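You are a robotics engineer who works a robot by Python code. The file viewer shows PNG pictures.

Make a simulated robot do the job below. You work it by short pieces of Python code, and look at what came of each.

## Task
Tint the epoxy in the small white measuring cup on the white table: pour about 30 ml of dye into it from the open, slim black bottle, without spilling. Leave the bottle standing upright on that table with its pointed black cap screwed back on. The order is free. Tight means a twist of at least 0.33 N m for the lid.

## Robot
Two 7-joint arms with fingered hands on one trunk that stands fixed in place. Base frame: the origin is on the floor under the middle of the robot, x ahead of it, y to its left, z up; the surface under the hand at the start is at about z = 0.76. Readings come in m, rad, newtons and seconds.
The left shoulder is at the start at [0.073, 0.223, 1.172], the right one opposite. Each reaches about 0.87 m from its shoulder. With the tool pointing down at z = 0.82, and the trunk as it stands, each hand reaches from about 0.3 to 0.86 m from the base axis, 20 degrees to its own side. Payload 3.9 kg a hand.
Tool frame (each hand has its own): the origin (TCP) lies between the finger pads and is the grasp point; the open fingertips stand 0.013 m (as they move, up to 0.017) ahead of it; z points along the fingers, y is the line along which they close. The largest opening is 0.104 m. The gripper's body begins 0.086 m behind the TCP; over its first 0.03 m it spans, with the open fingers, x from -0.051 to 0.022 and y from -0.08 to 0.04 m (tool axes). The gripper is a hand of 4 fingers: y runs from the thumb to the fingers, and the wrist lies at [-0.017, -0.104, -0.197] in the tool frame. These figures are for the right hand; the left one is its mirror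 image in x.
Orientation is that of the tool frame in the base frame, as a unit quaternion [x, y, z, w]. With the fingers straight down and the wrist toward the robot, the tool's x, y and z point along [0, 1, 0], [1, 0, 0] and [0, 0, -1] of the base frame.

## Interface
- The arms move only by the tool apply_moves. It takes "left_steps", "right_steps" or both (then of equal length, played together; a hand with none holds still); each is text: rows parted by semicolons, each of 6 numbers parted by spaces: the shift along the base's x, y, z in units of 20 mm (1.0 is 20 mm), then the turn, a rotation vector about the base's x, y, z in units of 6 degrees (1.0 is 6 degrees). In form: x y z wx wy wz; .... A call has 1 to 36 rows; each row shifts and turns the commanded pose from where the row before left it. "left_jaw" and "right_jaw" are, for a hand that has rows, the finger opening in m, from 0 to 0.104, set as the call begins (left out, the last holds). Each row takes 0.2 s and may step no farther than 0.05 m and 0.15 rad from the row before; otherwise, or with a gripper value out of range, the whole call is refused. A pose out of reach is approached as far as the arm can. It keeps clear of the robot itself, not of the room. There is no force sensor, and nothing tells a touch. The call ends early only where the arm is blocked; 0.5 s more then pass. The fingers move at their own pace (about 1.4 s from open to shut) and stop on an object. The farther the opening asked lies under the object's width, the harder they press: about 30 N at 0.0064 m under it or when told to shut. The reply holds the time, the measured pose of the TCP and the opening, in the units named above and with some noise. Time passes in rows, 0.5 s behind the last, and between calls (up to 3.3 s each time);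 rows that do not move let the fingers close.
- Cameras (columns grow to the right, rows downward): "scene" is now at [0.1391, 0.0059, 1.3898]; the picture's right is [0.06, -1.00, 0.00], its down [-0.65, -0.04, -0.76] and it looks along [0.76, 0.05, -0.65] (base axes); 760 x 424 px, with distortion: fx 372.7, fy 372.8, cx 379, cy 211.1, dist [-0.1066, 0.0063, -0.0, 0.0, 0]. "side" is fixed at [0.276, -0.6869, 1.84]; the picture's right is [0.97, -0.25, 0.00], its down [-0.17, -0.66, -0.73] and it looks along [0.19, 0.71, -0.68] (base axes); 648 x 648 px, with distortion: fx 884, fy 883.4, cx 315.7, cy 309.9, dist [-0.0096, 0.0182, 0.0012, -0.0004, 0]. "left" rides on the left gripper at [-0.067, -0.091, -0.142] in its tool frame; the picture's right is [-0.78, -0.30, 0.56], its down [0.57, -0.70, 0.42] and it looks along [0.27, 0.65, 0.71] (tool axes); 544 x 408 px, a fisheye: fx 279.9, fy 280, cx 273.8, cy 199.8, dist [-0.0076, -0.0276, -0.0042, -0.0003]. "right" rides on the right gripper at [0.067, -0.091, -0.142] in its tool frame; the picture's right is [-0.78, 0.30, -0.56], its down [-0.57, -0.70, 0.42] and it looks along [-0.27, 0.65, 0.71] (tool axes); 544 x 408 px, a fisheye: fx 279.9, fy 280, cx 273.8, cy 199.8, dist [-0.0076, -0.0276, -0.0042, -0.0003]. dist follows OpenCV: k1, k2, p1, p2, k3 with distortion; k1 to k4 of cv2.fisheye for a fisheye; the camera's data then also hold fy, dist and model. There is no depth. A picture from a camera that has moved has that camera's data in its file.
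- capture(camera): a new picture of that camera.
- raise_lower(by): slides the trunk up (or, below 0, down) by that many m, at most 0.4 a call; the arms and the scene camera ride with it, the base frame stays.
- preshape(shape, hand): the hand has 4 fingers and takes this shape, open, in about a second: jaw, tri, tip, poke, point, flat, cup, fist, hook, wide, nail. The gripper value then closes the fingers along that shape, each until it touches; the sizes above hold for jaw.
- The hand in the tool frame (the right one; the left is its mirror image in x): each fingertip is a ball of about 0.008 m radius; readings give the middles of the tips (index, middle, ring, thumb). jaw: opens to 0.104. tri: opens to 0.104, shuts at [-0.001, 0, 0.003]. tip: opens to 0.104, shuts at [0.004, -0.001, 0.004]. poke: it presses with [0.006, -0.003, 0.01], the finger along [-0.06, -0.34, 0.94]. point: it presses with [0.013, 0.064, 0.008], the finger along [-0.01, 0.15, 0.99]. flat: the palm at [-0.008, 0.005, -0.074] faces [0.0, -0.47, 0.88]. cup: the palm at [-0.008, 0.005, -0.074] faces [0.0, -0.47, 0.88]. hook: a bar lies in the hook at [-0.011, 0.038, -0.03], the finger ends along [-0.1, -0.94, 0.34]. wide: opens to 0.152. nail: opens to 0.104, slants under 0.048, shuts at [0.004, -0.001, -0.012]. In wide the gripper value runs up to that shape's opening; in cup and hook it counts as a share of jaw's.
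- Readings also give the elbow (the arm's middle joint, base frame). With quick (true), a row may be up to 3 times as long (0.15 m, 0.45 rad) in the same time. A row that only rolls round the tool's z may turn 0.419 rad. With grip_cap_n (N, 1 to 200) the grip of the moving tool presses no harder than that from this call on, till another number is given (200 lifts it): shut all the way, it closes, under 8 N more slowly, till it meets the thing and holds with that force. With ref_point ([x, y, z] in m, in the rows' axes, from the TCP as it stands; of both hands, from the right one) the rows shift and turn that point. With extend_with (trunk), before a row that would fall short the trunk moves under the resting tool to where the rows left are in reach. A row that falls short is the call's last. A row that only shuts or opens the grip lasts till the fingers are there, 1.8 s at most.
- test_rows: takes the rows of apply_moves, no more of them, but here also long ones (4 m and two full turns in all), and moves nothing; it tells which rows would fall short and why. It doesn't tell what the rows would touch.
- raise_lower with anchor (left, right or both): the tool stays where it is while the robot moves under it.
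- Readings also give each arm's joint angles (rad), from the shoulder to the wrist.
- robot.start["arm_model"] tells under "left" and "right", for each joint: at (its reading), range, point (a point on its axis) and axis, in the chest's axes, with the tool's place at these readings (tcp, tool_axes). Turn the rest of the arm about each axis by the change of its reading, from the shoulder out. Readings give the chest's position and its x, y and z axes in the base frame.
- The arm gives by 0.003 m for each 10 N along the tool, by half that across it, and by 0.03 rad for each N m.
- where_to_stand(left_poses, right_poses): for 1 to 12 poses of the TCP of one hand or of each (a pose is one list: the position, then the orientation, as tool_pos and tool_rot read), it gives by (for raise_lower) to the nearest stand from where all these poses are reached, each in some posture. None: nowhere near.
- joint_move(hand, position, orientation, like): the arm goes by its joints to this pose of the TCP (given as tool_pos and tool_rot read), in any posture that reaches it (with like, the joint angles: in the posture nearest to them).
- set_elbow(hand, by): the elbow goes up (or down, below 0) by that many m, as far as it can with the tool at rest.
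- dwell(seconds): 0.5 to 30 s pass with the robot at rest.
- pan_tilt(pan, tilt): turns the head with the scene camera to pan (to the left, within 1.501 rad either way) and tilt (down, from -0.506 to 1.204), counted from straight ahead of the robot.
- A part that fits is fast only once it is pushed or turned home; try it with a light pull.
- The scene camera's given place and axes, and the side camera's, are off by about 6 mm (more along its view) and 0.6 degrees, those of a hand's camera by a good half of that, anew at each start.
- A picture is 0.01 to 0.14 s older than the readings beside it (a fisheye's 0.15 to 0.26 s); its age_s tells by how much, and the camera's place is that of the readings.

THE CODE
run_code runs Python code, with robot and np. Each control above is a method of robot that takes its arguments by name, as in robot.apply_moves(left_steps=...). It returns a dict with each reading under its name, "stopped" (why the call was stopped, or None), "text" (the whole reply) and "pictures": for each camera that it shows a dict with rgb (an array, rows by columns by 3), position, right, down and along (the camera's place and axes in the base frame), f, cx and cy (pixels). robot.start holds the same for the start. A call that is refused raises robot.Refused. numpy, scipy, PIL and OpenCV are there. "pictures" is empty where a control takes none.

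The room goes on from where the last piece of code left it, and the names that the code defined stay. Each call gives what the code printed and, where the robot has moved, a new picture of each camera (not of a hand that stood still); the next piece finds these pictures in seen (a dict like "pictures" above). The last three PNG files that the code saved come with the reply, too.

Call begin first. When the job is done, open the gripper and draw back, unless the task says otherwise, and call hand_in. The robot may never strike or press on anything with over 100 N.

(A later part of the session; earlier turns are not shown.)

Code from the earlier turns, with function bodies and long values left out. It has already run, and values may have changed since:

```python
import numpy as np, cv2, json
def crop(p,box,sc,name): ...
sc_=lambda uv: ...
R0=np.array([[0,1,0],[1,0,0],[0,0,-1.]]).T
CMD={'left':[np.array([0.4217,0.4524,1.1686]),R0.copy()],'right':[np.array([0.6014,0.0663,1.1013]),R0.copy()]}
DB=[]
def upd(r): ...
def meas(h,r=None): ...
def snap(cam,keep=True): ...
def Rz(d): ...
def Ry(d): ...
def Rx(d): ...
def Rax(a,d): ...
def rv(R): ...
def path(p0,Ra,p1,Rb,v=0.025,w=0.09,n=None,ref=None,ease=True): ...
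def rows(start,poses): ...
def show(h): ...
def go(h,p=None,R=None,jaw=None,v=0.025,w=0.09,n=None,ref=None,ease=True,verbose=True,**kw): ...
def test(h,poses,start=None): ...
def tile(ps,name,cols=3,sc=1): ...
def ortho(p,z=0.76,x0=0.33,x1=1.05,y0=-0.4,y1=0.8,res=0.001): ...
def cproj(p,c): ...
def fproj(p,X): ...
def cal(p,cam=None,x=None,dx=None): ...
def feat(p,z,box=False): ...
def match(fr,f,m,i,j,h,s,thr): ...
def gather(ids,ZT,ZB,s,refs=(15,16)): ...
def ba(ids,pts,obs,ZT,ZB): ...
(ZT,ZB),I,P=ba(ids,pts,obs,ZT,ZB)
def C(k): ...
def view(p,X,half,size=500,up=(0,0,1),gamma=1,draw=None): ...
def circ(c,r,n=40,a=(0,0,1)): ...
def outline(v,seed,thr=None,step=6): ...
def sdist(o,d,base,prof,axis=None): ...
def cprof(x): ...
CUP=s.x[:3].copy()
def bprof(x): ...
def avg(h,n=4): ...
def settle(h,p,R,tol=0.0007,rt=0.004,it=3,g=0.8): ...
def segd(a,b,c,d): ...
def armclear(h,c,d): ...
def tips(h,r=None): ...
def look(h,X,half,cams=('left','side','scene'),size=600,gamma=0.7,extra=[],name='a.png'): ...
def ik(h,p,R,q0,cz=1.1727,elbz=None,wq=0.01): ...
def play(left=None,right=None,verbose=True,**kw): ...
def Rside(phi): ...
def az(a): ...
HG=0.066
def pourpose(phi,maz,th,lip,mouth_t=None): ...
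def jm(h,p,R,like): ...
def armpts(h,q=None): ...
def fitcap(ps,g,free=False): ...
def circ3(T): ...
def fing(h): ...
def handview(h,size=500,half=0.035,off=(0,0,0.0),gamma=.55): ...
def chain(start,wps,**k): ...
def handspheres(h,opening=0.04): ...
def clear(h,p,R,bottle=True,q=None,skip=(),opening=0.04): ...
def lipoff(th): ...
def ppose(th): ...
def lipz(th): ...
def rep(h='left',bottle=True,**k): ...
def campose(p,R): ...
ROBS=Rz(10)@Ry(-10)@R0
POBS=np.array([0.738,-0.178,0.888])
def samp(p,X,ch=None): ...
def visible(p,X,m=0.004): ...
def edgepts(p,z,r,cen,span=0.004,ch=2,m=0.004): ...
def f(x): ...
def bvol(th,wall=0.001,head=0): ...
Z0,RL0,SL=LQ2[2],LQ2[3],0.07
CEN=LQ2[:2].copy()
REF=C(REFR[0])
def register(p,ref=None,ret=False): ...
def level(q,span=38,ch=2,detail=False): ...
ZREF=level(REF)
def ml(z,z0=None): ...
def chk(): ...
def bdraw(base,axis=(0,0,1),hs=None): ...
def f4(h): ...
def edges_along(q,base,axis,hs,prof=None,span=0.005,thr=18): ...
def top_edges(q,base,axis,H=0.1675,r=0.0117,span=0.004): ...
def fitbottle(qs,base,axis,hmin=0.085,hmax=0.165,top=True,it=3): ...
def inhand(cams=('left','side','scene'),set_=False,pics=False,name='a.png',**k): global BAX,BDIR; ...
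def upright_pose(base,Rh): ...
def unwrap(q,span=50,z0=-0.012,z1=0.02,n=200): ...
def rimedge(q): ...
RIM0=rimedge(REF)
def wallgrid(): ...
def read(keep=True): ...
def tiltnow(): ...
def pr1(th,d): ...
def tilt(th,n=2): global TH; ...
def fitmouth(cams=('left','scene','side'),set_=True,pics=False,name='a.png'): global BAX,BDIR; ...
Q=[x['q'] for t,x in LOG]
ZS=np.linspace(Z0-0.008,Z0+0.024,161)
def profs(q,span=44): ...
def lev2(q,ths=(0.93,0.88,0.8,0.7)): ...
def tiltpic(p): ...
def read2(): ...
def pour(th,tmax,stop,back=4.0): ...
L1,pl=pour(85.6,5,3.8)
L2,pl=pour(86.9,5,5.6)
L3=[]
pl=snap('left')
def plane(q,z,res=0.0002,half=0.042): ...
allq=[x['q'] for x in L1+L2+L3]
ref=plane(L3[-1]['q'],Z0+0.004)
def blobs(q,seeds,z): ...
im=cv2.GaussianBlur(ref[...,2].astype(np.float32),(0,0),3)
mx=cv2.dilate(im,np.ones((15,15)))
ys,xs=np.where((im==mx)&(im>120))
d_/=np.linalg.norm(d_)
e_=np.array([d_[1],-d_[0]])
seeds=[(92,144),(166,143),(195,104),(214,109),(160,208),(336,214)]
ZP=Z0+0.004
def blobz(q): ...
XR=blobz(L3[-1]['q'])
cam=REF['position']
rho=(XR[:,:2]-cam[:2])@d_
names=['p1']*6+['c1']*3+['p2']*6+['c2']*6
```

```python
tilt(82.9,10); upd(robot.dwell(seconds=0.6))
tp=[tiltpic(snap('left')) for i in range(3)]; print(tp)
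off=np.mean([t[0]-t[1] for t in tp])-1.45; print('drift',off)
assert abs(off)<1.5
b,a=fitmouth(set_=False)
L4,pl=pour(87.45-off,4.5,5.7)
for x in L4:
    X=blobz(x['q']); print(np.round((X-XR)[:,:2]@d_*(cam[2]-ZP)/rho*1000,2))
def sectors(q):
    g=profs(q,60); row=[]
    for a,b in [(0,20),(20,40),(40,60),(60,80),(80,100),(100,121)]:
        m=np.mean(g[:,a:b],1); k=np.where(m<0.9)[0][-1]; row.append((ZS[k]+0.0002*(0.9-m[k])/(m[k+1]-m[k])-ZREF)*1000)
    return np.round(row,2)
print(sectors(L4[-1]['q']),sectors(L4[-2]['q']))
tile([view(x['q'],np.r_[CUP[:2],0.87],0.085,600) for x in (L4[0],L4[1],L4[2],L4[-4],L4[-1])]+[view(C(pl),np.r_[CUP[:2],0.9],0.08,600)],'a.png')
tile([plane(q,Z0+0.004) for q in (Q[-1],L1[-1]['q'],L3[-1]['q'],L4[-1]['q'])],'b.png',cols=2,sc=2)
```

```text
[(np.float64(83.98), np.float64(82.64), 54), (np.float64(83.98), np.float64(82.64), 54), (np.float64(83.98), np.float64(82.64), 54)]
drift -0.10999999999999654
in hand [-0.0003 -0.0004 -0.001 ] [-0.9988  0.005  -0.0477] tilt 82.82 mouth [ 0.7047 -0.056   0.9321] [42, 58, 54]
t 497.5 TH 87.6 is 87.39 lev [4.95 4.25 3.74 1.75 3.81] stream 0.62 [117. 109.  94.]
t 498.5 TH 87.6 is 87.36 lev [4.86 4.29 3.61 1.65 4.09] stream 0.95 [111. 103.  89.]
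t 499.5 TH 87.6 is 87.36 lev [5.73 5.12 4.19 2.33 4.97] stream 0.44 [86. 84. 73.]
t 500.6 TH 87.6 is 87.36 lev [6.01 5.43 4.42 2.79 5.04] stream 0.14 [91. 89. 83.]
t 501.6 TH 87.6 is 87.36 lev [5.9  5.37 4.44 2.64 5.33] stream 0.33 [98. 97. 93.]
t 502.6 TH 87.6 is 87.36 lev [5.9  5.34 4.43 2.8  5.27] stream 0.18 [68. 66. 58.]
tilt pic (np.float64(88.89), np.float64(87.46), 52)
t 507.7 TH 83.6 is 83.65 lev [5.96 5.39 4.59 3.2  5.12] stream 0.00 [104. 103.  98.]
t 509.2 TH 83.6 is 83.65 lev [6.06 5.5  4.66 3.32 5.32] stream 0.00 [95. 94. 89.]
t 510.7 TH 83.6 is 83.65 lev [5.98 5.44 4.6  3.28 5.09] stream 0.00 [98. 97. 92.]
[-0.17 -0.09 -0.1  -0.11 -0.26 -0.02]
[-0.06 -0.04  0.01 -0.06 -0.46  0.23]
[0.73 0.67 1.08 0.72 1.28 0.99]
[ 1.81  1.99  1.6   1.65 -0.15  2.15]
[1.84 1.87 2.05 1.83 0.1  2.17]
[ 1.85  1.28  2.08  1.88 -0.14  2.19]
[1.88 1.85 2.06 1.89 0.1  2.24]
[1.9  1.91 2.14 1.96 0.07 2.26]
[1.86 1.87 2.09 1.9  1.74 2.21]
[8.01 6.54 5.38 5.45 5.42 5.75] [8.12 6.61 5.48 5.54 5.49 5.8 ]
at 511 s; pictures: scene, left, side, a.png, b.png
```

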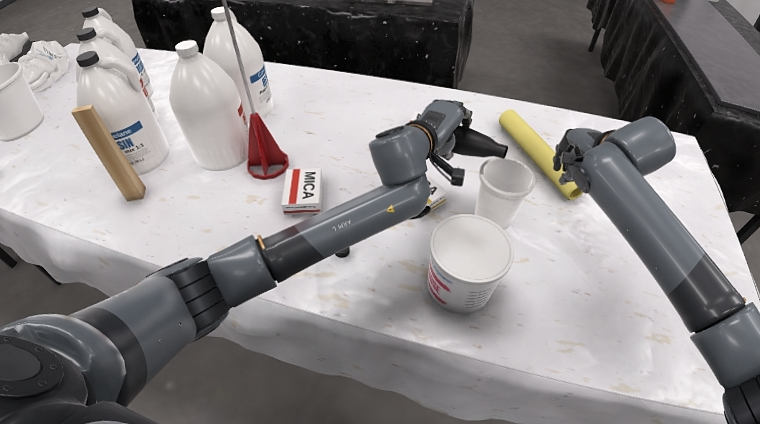

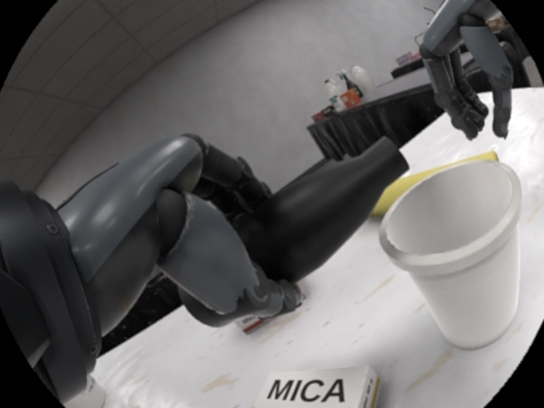

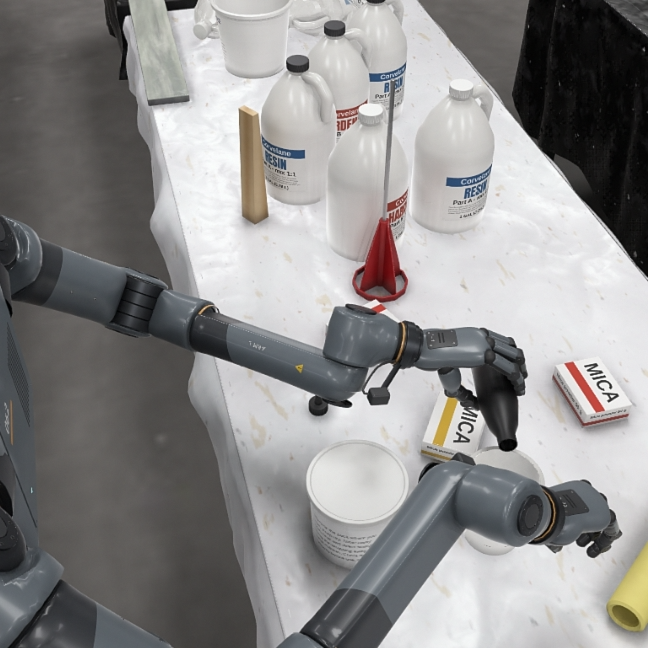

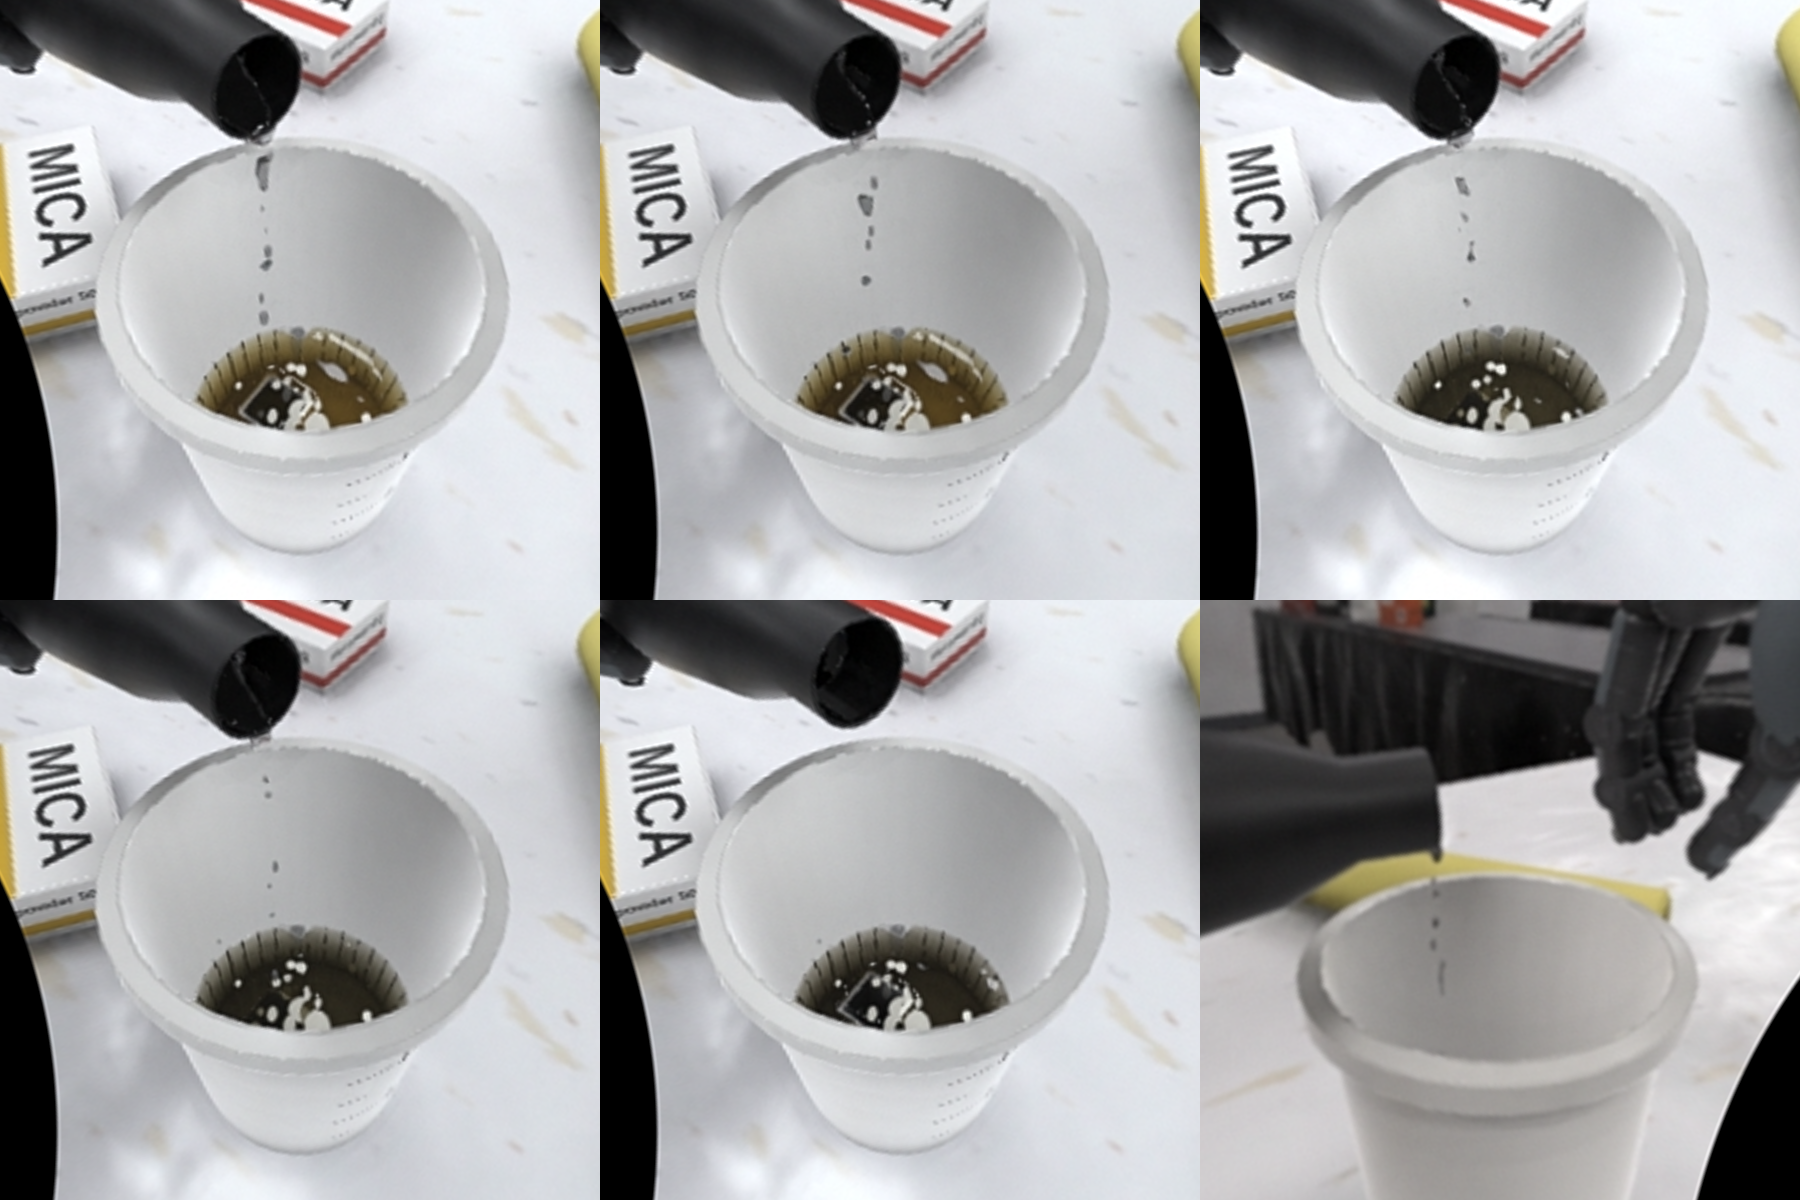

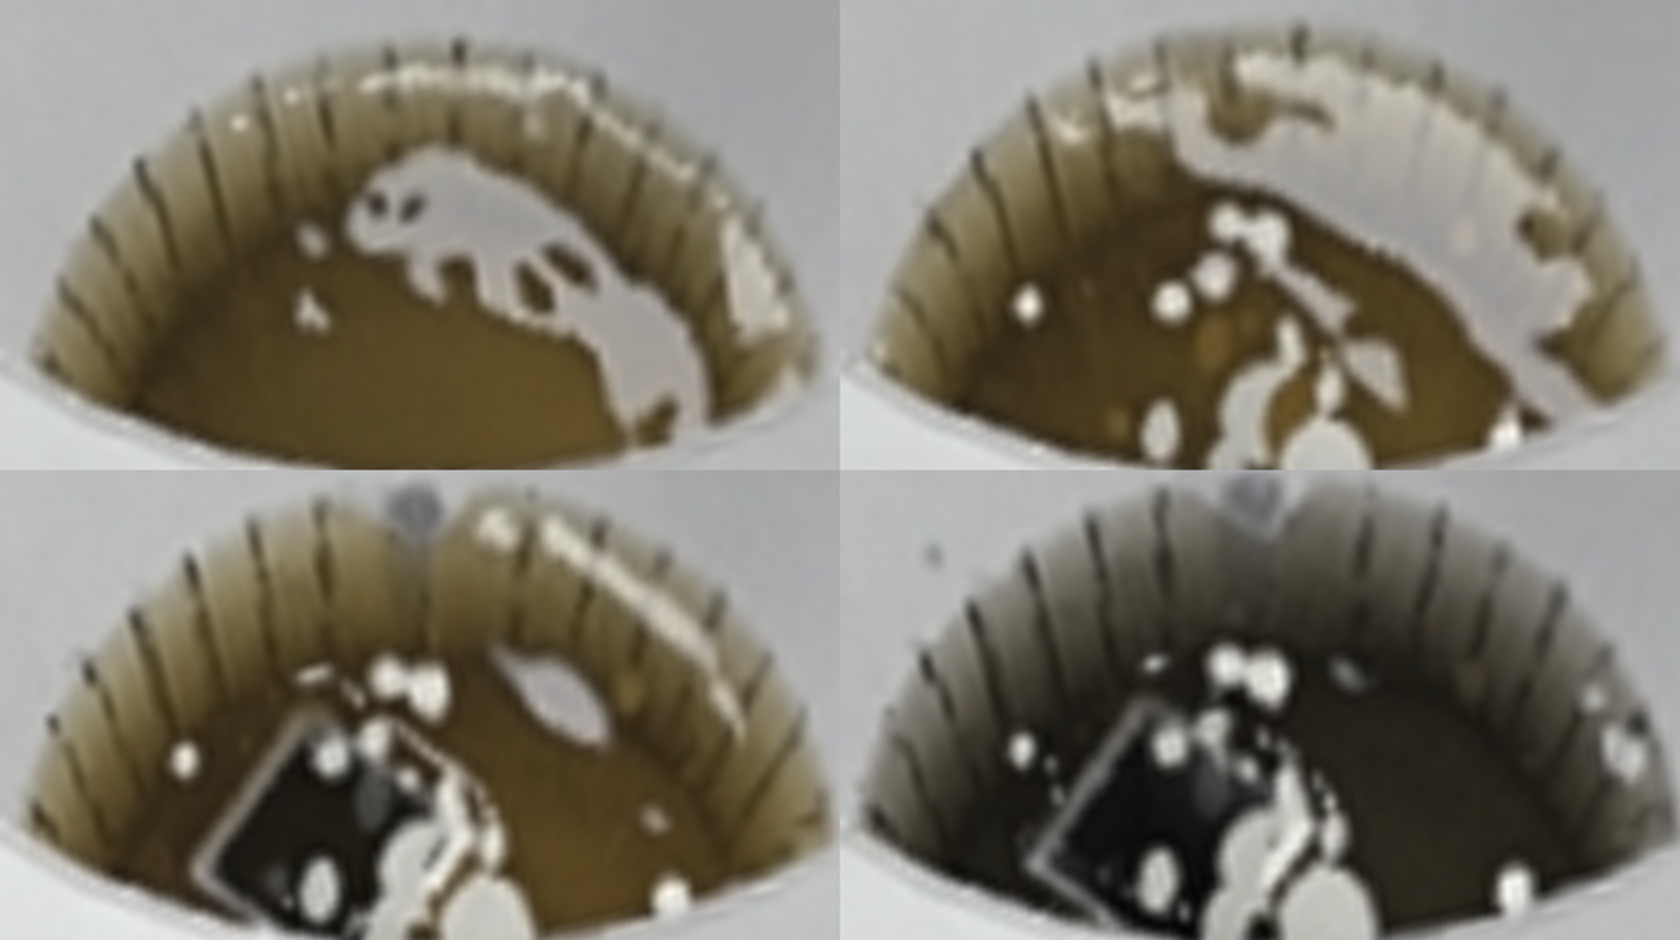

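```python
tilt(70,8); upd(robot.dwell(seconds=1.0)); tilt(40,14); upd(robot.dwell(seconds=0.5)); tilt(0,16)
upd(robot.dwell(seconds=1.0)); d=read2(); print(sectors(d['q'])); QF=d['q']
b,a=fitmouth(pics=True); f4('left')
for B_ in ([0.45,0.30],[0.46,0.27]):
  for cz in (1.17,1.22):
    q=np.array([1.2,0.3,-1.2,1.6,0.9,-1.1,0.7]); print(B_,cz)
    for yaw in (130,110,90,55,20,0,-20):
        q_,e,er,pts=ik('right',np.r_[B_,0.925],Rz(yaw)@R0,q,cz,cz-0.08)
        print('  ',yaw,np.round(q_,2),round(e,4),round(er,3),np.round(pts[3],2))
```

```text
t 522.3 TH 0.0 is 0.23 lev [6.76 6.21 5.29 3.92 6.32] stream 0.00 [72. 70. 63.]
[8.23 7.26 6.89 6.16 5.36 6.08]
in hand [-0.0009 -0.0001 -0.0022] [-0.9987  0.0019 -0.0519] tilt 0.6 mouth [ 0.7166 -0.0106  1.0992] [46, 59, 42]
522.3 w 0.0441 [[-0.0105, 0.0289, 0.0033], [0.0106, 0.0306, 0.0044], [0.0311, 0.0317, -0.0007], [0.0004, -0.0318, 0.0034]]
[0.45, 0.3] 1.17
   130 [ 1.33 -0.4  -0.54  0.73  1.19 -1.55 -1.15] 0.0003 0.001 [ 0.3  -0.04  1.1 ]
   110 [ 1.28 -0.11 -0.96  1.14  1.4  -1.23 -0.61] 0.0 0.0 [ 0.34 -0.1   1.09]
   90 [ 1.28  0.02 -1.12  1.36  1.23 -1.06 -0.09] 0.0 0.0 [ 0.35 -0.14  1.09]
   55 [ 1.29  0.04 -1.27  1.51  0.78 -1.14  0.8 ] 0.0 0.0 [ 0.35 -0.14  1.09]
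   20 [ 1.32 -0.11 -1.31  1.42  0.59 -1.47  1.42] 0.0 0.0 [ 0.34 -0.1   1.09]
   0 [ 1.34 -0.25 -1.29  1.25  0.55 -1.67  1.67] 0.0 0.0 [ 0.32 -0.06  1.09]
   -20 [ 1.41 -0.4  -1.25  1.01  0.6  -1.81  1.92] 0.0003 0.001 [ 0.29 -0.03  1.1 ]
[0.45, 0.3] 1.22
   130 [ 1.33 -0.4  -0.68  0.6   1.31 -1.43 -1.23] 0.0004 0.001 [ 0.3  -0.03  1.15]
   110 [ 1.3  -0.09 -1.12  1.08  1.51 -1.09 -0.67] 0.0 0.0 [ 0.34 -0.11  1.14]
   90 [ 1.29  0.03 -1.27  1.32  1.28 -0.91 -0.09] 0.0 0.0 [ 0.35 -0.14  1.14]
   55 [ 1.3   0.05 -1.41  1.46  0.77 -1.    0.88] 0.0 0.0 [ 0.35 -0.14  1.14]
   20 [ 1.33 -0.1  -1.45  1.37  0.61 -1.35  1.51] 0.0 0.0 [ 0.34 -0.1   1.14]
   0 [ 1.35 -0.24 -1.44  1.21  0.62 -1.55  1.77] 0.0 0.0 [ 0.32 -0.07  1.14]
   -20 [ 1.42 -0.4  -1.42  0.97  0.72 -1.69  2.  ] 0.0003 0.001 [ 0.29 -0.03  1.15]
[0.46, 0.27] 1.17
   130 [ 1.28 -0.23 -0.73  0.92  1.39 -1.53 -1.08] 0.0 0.0 [ 0.33 -0.08  1.09]
   110 [ 1.27  0.01 -1.    1.25  1.46 -1.22 -0.61] 0.0 0.0 [ 0.35 -0.14  1.09]
   90 [ 1.26  0.12 -1.13  1.46  1.26 -1.06 -0.1 ] 0.0 0.0 [ 0.36 -0.17  1.09]
   55 [ 1.27  0.14 -1.27  1.61  0.8  -1.13  0.79] 0.0 0.0 [ 0.36 -0.17  1.09]
   20 [ 1.3   0.   -1.32  1.53  0.6  -1.48  1.42] 0.0 0.0 [ 0.35 -0.13  1.09]
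   0 [ 1.32 -0.13 -1.31  1.4   0.58 -1.68  1.69] 0.0 0.0 [ 0.34 -0.1   1.09]
   -20 [ 1.34 -0.28 -1.26  1.18  0.58 -1.85  1.92] 0.0 0.0 [ 0.31 -0.06  1.09]
[0.46, 0.27] 1.22
   130 [ 1.29 -0.21 -0.9   0.84  1.52 -1.39 -1.16] 0.0 0.0 [ 0.33 -0.08  1.14]
   110 [ 1.28  0.02 -1.14  1.19  1.55 -1.09 -0.66] 0.0 0.0 [ 0.35 -0.14  1.14]
   90 [ 1.27  0.13 -1.27  1.41  1.3  -0.91 -0.1 ] 0.0 0.0 [ 0.36 -0.17  1.14]
   55 [ 1.28  0.15 -1.41  1.56  0.77 -0.99  0.87] 0.0 0.0 [ 0.36 -0.17  1.14]
   20 [ 1.31  0.01 -1.46  1.49  0.6  -1.36  1.51] 0.0 0.0 [ 0.35 -0.13  1.14]
   0 [ 1.34 -0.12 -1.45  1.35  0.63 -1.56  1.79] 0.0 0.0 [ 0.34 -0.1   1.14]
   -20 [ 1.35 -0.27 -1.41  1.14  0.67 -1.73  2.01] 0.0 0.0 [ 0.31 -0.06  1.14]
at 522 s; pictures: scene, left, side, a.png
```

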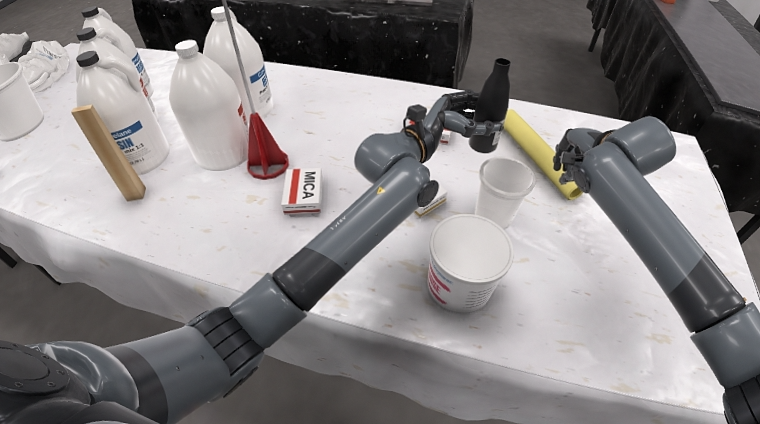

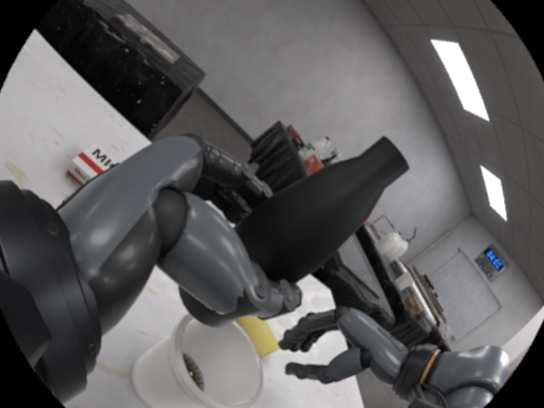

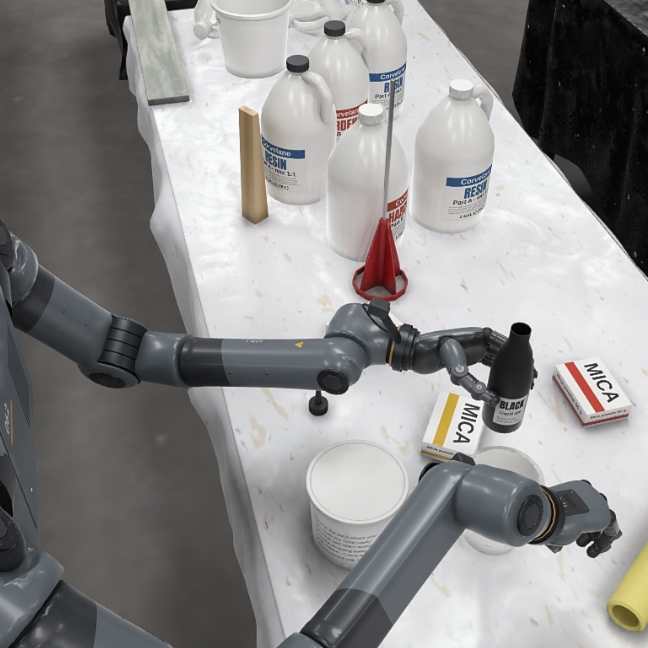

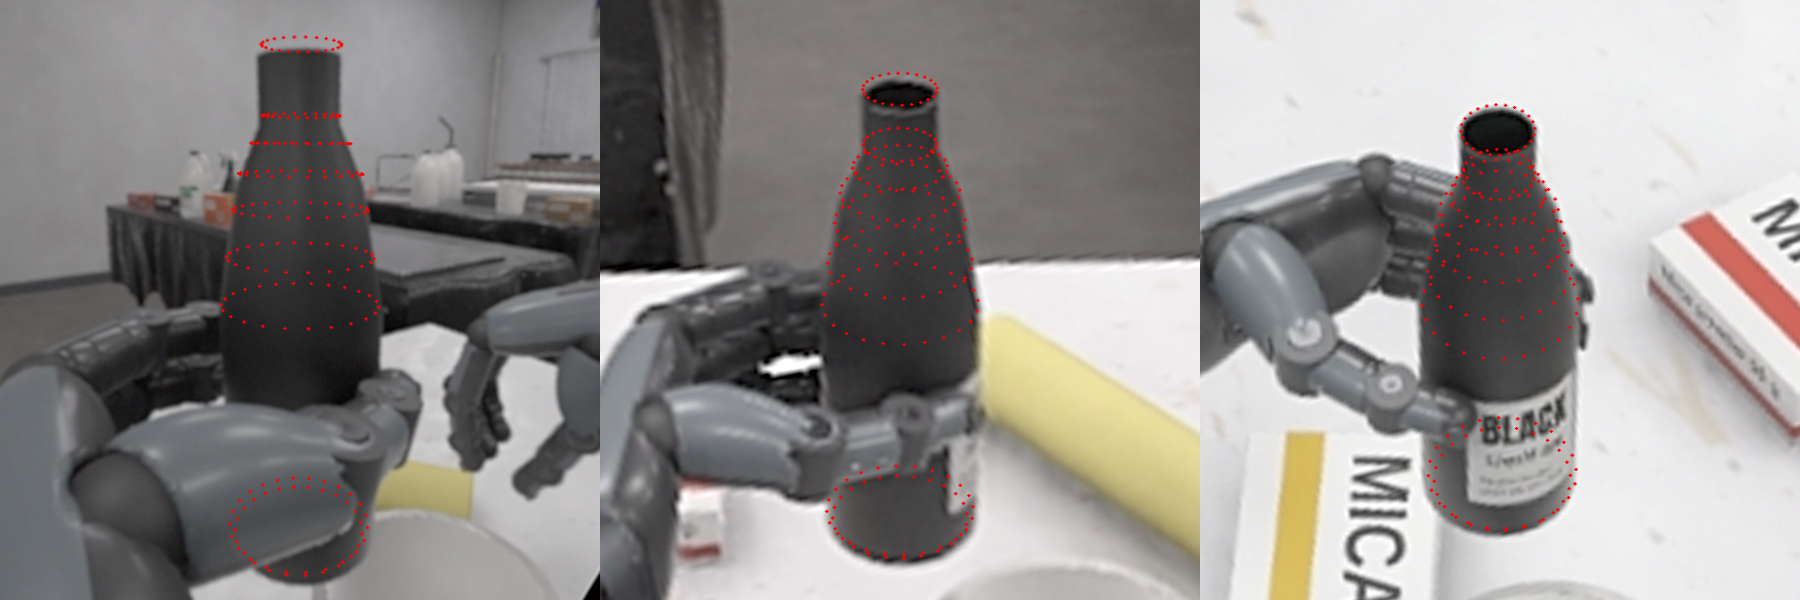

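```python
BB=np.array([0.455,0.305,ZT]); PHB=-35
Wb=[upright_pose([0.62,0.17,0.93],Rside(-58)),upright_pose([BB[0],BB[1]+0.01,0.88],Rside(PHB)),upright_pose(BB+[0,0,0.015],Rside(PHB))]
r=test('left',chain(CMD['left'],Wb,v=0.04,ease=False))
if 'every row' in r['text']:
    for w_,v_ in zip(Wb,(0.022,0.022,0.012)):
        go('left',*w_,v=v_); rep(opening=0.05)
    upd(robot.dwell(seconds=0.6)); b,a=inhand(pics=True,hmin=0.085)
```

```text
every row is in reach
left fingertips at the last pose, as now bent (base frame): [[0.477, 0.327, 0.849], [0.477, 0.328, 0.828], [0.473, 0.331, 0.807], [0.441, 0.277, 0.839]]
left pos [0.6213 0.1701 0.9946] err mm [ 0.   1.9 -0.4] rot err [ 0.0022 -0.0019  0.0008] w 0.0441 q [-0.021, 0.414, -0.213, 2.04, 0.386, -0.368, 1.571] elb [0.0938, 0.3342, 0.9023] chest z 1.1709 t 525.5
   clear [('cap', (0.126, 'hand22')), ('tub', (0.136, 'bottle')), ('micaY', (0.136, 'bottle'))]
left pos [0.4566 0.3145 0.9438] err mm [-0.3  0.6 -1.2] rot err [-0.0016  0.0011  0.0005] w 0.0441 q [-0.693, 0.185, -0.017, 2.349, 0.234, -0.14, 1.511] elb [-0.1069, 0.2613, 0.936] chest z 1.1709 t 529.0
   clear [('cap', (0.103, 'bottle')), ('micaR', (0.117, 'bottle')), ('table', (0.12, 'bottle'))]
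left pos [0.4561 0.304  0.8399] err mm [-0.8  0.1  0.9] rot err [0.0037 0.0039 0.0014] w 0.0441 q [-0.651, 0.183, -0.096, 2.042, 0.272, 0.131, 1.415] elb [-0.0923, 0.2583, 0.9292] chest z 1.1709 t 532.0
   clear [('table', (0.016, 'bottle')), ('micaR', (0.071, 'hand12')), ('cap', (0.074, 'bottle'))]
bottle base [0.4567 0.3076 0.7733] axis [-0.0116 -0.0086  0.9999] tilt 0.83 | in hand [ 0.0008  0.0023 -0.0018] [-0.9982 -0.0128 -0.0582] mouth [-0.1005  0.001  -0.0077] [58, 36, 48] 0.28
at 533 s; pictures: scene, left, side, a.png
```

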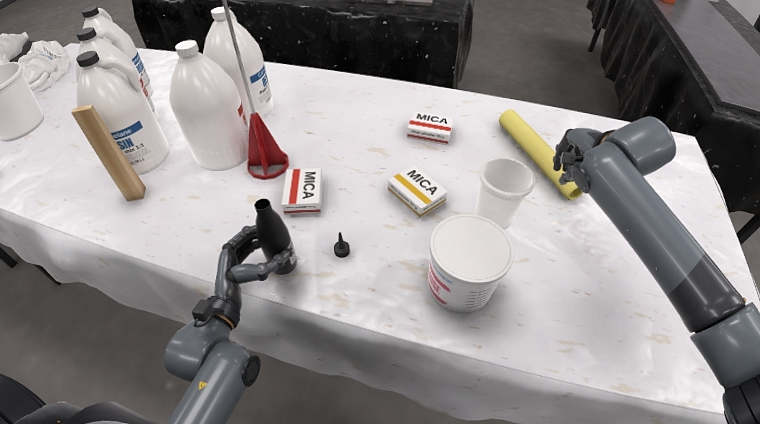

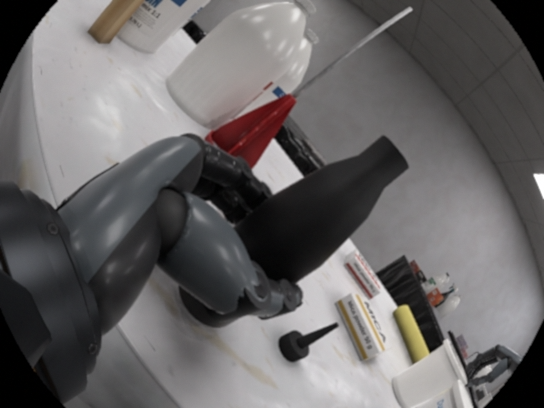

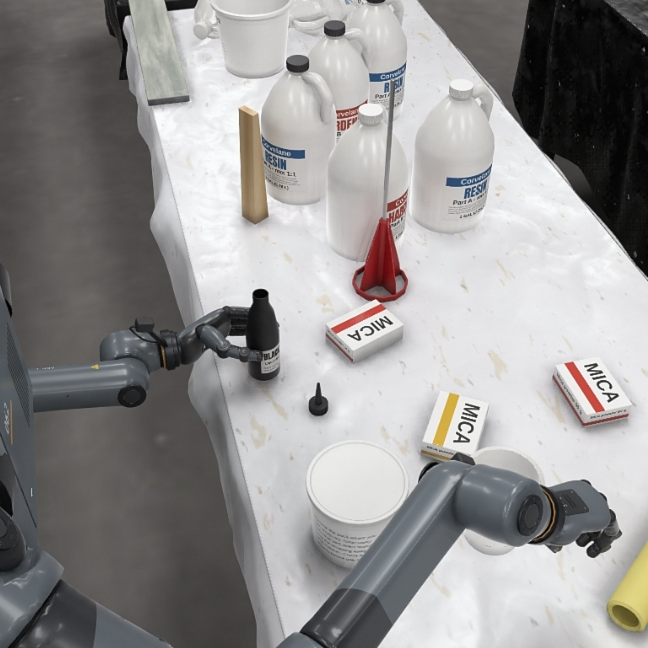

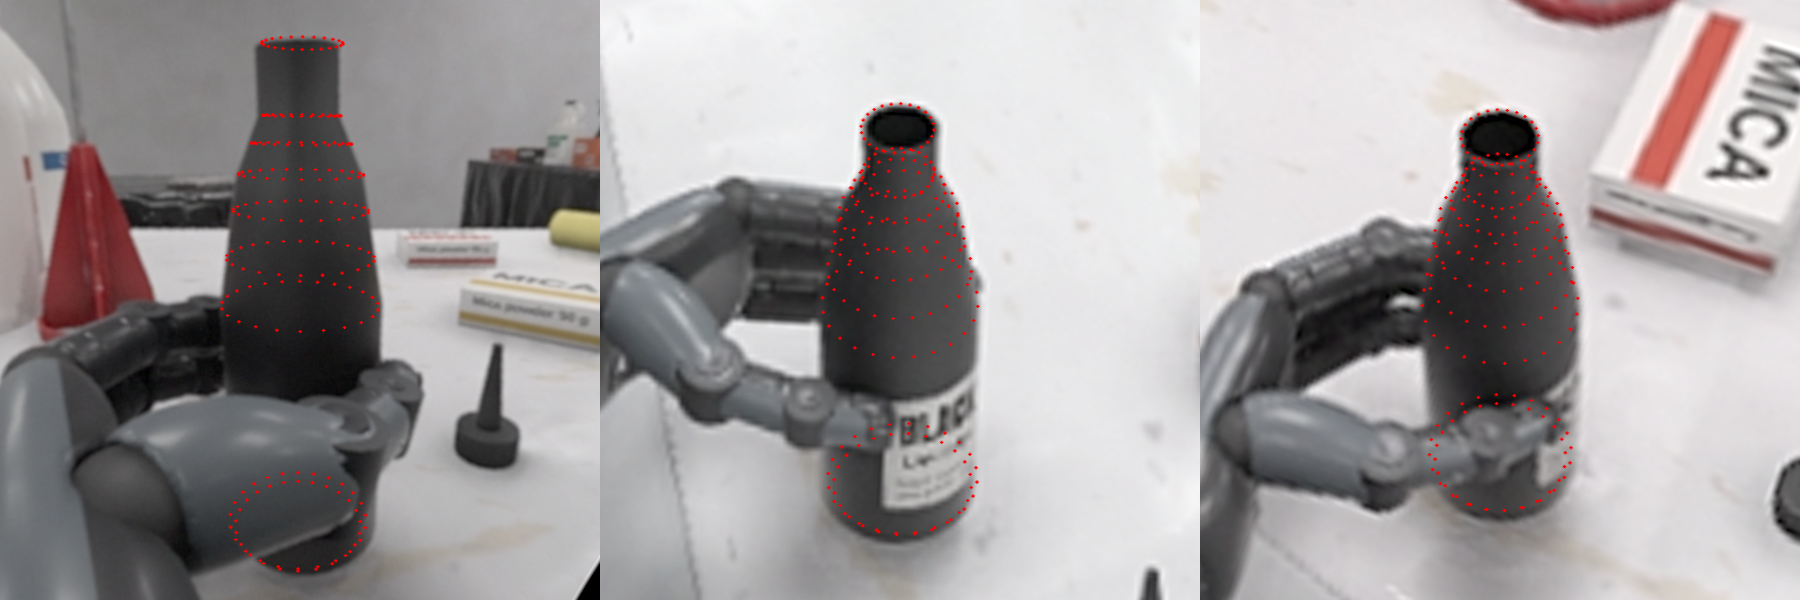

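```python
go('left',CMD['left'][0]+[0,0,-0.0145],n=10); upd(robot.dwell(seconds=0.5)); b,a=inhand()
for w in (0.048,0.054,0.07):
    go('left',jaw=w,n=4,verbose=False); f4('left')
upd(robot.dwell(seconds=0.6))
qs=[C(snap(c)) for c in ('left','side','scene')]
b,a,n,res=fitbottle(qs,b,a); print(b,a,n,res)
BOT=np.r_[(b+a*0.12)[:2],ZT]; print(BOT)
RGB=Rside(PHB); TG=BOT+[0,0,HG-0.002]+0.0025*az(PHB)
go('left',TG,RGB,n=8); rep('left',False,opening=0.07)
BAX=np.array([0,0,-0.0025]); BDIR=np.array([-1.,0,0]); HG=0.064
for w in (0.056,0.048):
    go('left',jaw=w,n=4,verbose=False); upd(robot.dwell(seconds=0.5)); f4('left')
b,a=inhand(set_=True,pics=True)
```

```text
left pos [0.4564 0.303  0.8257] err mm [-0.5 -0.9  1.2] rot err [ 0.0038 -0.0006  0.0004] w 0.0441 q [-0.637, 0.188, -0.103, 1.993, 0.283, 0.171, 1.408] elb [-0.0879, 0.2626, 0.9263] chest z 1.1701 t 534.7
bottle base [0.4575 0.309  0.7591] axis [-0.0178 -0.0187  0.9997] tilt 1.48 | in hand [ 0.0007  0.0037 -0.0026] [-0.9981 -0.0188 -0.0578] mouth [-0.1006  0.0018 -0.0085] [60, 33, 44] 0.29
536.3 w 0.0501 [[-0.0106, 0.0326, 0.0044], [0.0117, 0.0326, 0.0035], [0.0315, 0.0322, 0.0013], [-0.0004, -0.0344, 0.0022]]
537.5 w 0.0541 [[-0.0102, 0.035, 0.0041], [0.0111, 0.0346, 0.004], [0.0327, 0.0354, 0.001], [-0.0004, -0.0361, 0.0029]]
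538.9 w 0.0693 [[-0.0109, 0.043, 0.0044], [0.0106, 0.0431, 0.0039], [0.0332, 0.0433, 0.0009], [-0.0001, -0.0449, 0.0036]]
[0.4545 0.3056 0.7591] [-0.0002 -0.002   1.    ] [58, 34, 40] 0.22299286533537405
[0.4545 0.3054 0.759 ]
left pos [0.4567 0.3053 0.8244] err mm [0.2 1.3 1.4] rot err [-0.0009  0.0018  0.0005] w 0.0693 q [-0.621, 0.187, -0.108, 1.941, 0.237, 0.246, 1.489] elb [-0.0834, 0.2607, 0.9237] chest z 1.1703 t 541.5
   clear [('table', (0.012, 'hand16')), ('micaR', (0.061, 'hand12')), ('cap', (0.078, 'hand18'))]
543.5 w 0.056 [[-0.0105, 0.0362, 0.0045], [0.0111, 0.037, 0.0039], [0.0327, 0.0361, 0.0004], [0.0007, -0.0379, 0.0026]]
545.7 w 0.0482 [[-0.0102, 0.0328, 0.0035], [0.0114, 0.0327, 0.0037], [0.0319, 0.0323, 0.0008], [-0.0004, -0.0324, 0.0032]]
bottle base [0.4548 0.308  0.761 ] axis [-0.0047 -0.0133  0.9999] tilt 0.81 | in hand [-0.0005  0.0002 -0.0028] [-0.9999 -0.0167  0.0032] mouth [-0.104  -0.0015 -0.0025] [61, 39, 43] 0.36
at 546 s; pictures: scene, left, side, a.png
```

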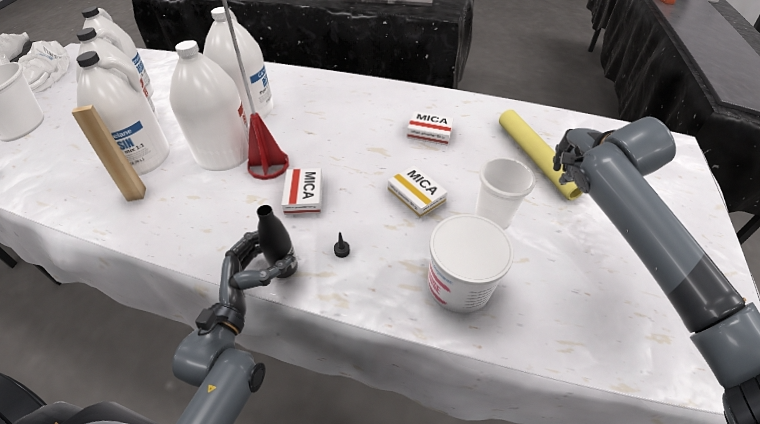

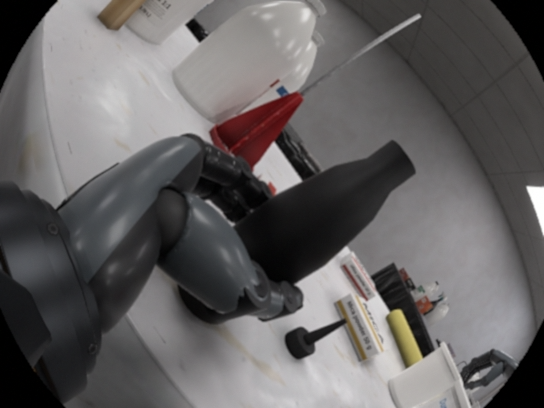

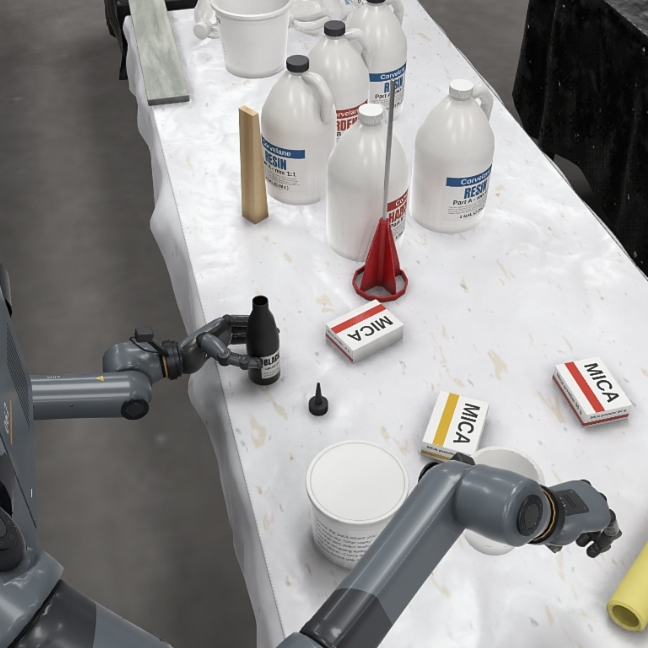

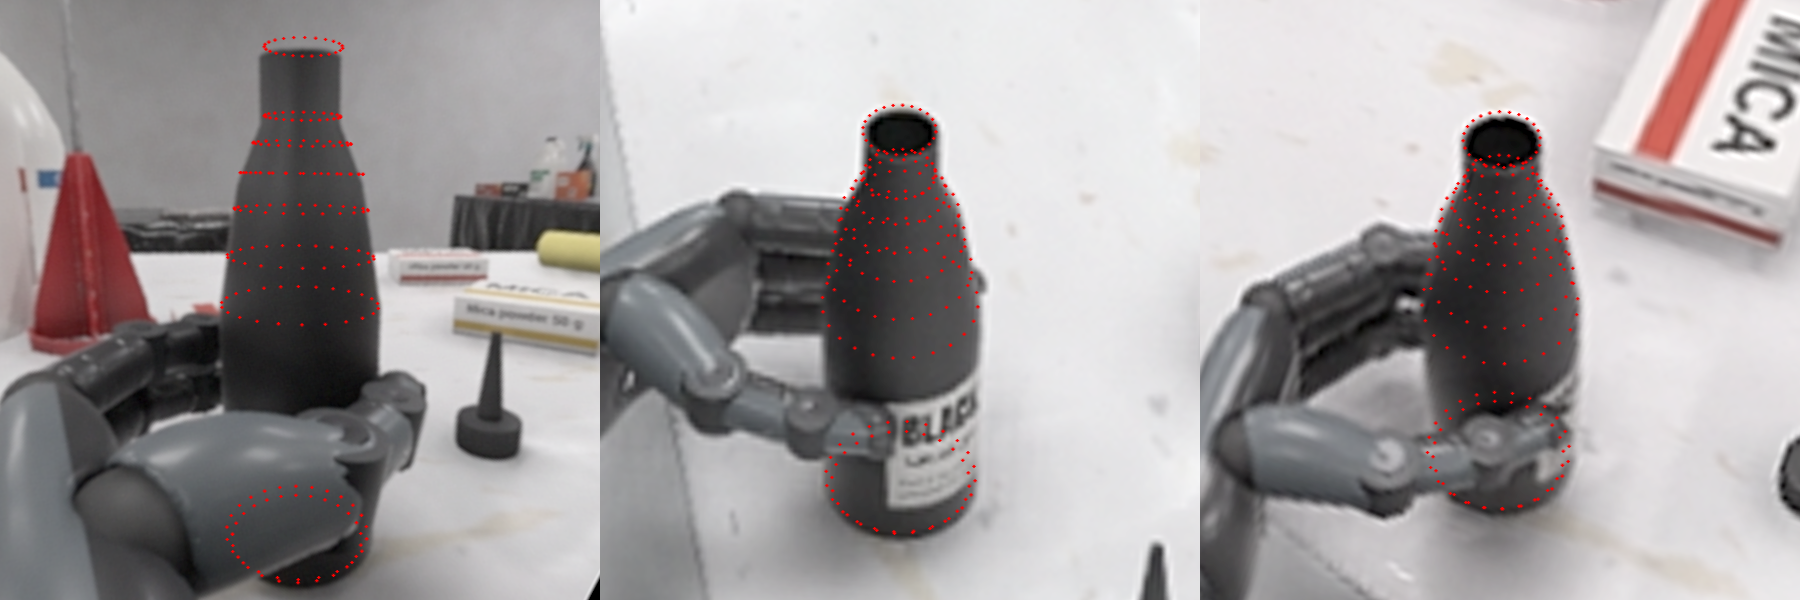

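```python
d=read2(); print(sectors(d['q'])); QG=d['q']
go('right',POBS+[0,-0.05,0.05],ROBS,v=0.012)
go('right',[0.56,-0.34,1.03],Rz(5)@R0)
upd(robot.dwell(seconds=0.5)); ps=[snap('side') for i in range(2)]
def sidelev(p):
    q=C(p); d=CEN-q['position'][:2]; a0=np.degrees(np.arctan2(d[1],d[0])); A=np.radians(np.arange(a0-30,a0+30.1,1.)); z=ZS; r=RL0+SL*(z-Z0)
    X=np.stack([CEN[0]+r[:,None]*np.cos(A),CEN[1]+r[:,None]*np.sin(A),z[:,None]+0*A],-1)
    g=samp(q,X,2); m=(g/np.median(g[-45:],0)).mean(1)
    return [round((ZS[np.where(m<t)[0][-1]]-ZREF)*1000,1) for t in (0.93,0.88,0.8,0.7)]
print('side before',sidelev(DB[15]),'after',[sidelev(p) for p in ps])
tile([view(C(15),np.r_[CUP[:2],0.83],0.09,600),view(C(ps[0]),np.r_[CUP[:2],0.83],0.09,600),view(QG,np.r_[CUP[:2],0.84],0.075,600)],'a.png')
```

```text
t 545.7 TH 0.0 is 0.81 lev [6.79 6.17 5.17 3.66 6.57] stream 0.00 [88. 86. 78.]
[8.34 7.38 6.77 5.98 5.31 5.55]
right pos [ 0.7379 -0.2285  0.9378] err mm [-0.1 -0.5 -0.2] rot err [0.0028 0.0028 0.0019] w 0.0125 q [0.742, 0.752, -0.562, 1.508, 0.672, -1.03, 0.466] elb [0.282, -0.3817, 1.0386] chest z 1.1703 t 547.9
right pos [ 0.5601 -0.339   1.0305] err mm [0.1 1.  0.5] rot err [-0.0043  0.0012  0.0061] w 0.0125 q [0.305, 1.201, -0.051, 2.114, 1.058, -1.405, 0.531] elb [0.1568, -0.4872, 1.0833] chest z 1.1709 t 551.2
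side before [np.float64(0.4), np.float64(0.0), np.float64(-0.6), np.float64(-1.4)] after [[np.float64(5.8), np.float64(4.8), np.float64(3.6), np.float64(1.6)], [np.float64(5.8), np.float64(4.8), np.float64(3.6), np.float64(1.6)]]
at 552 s; pictures: scene, right, side, a.png
```

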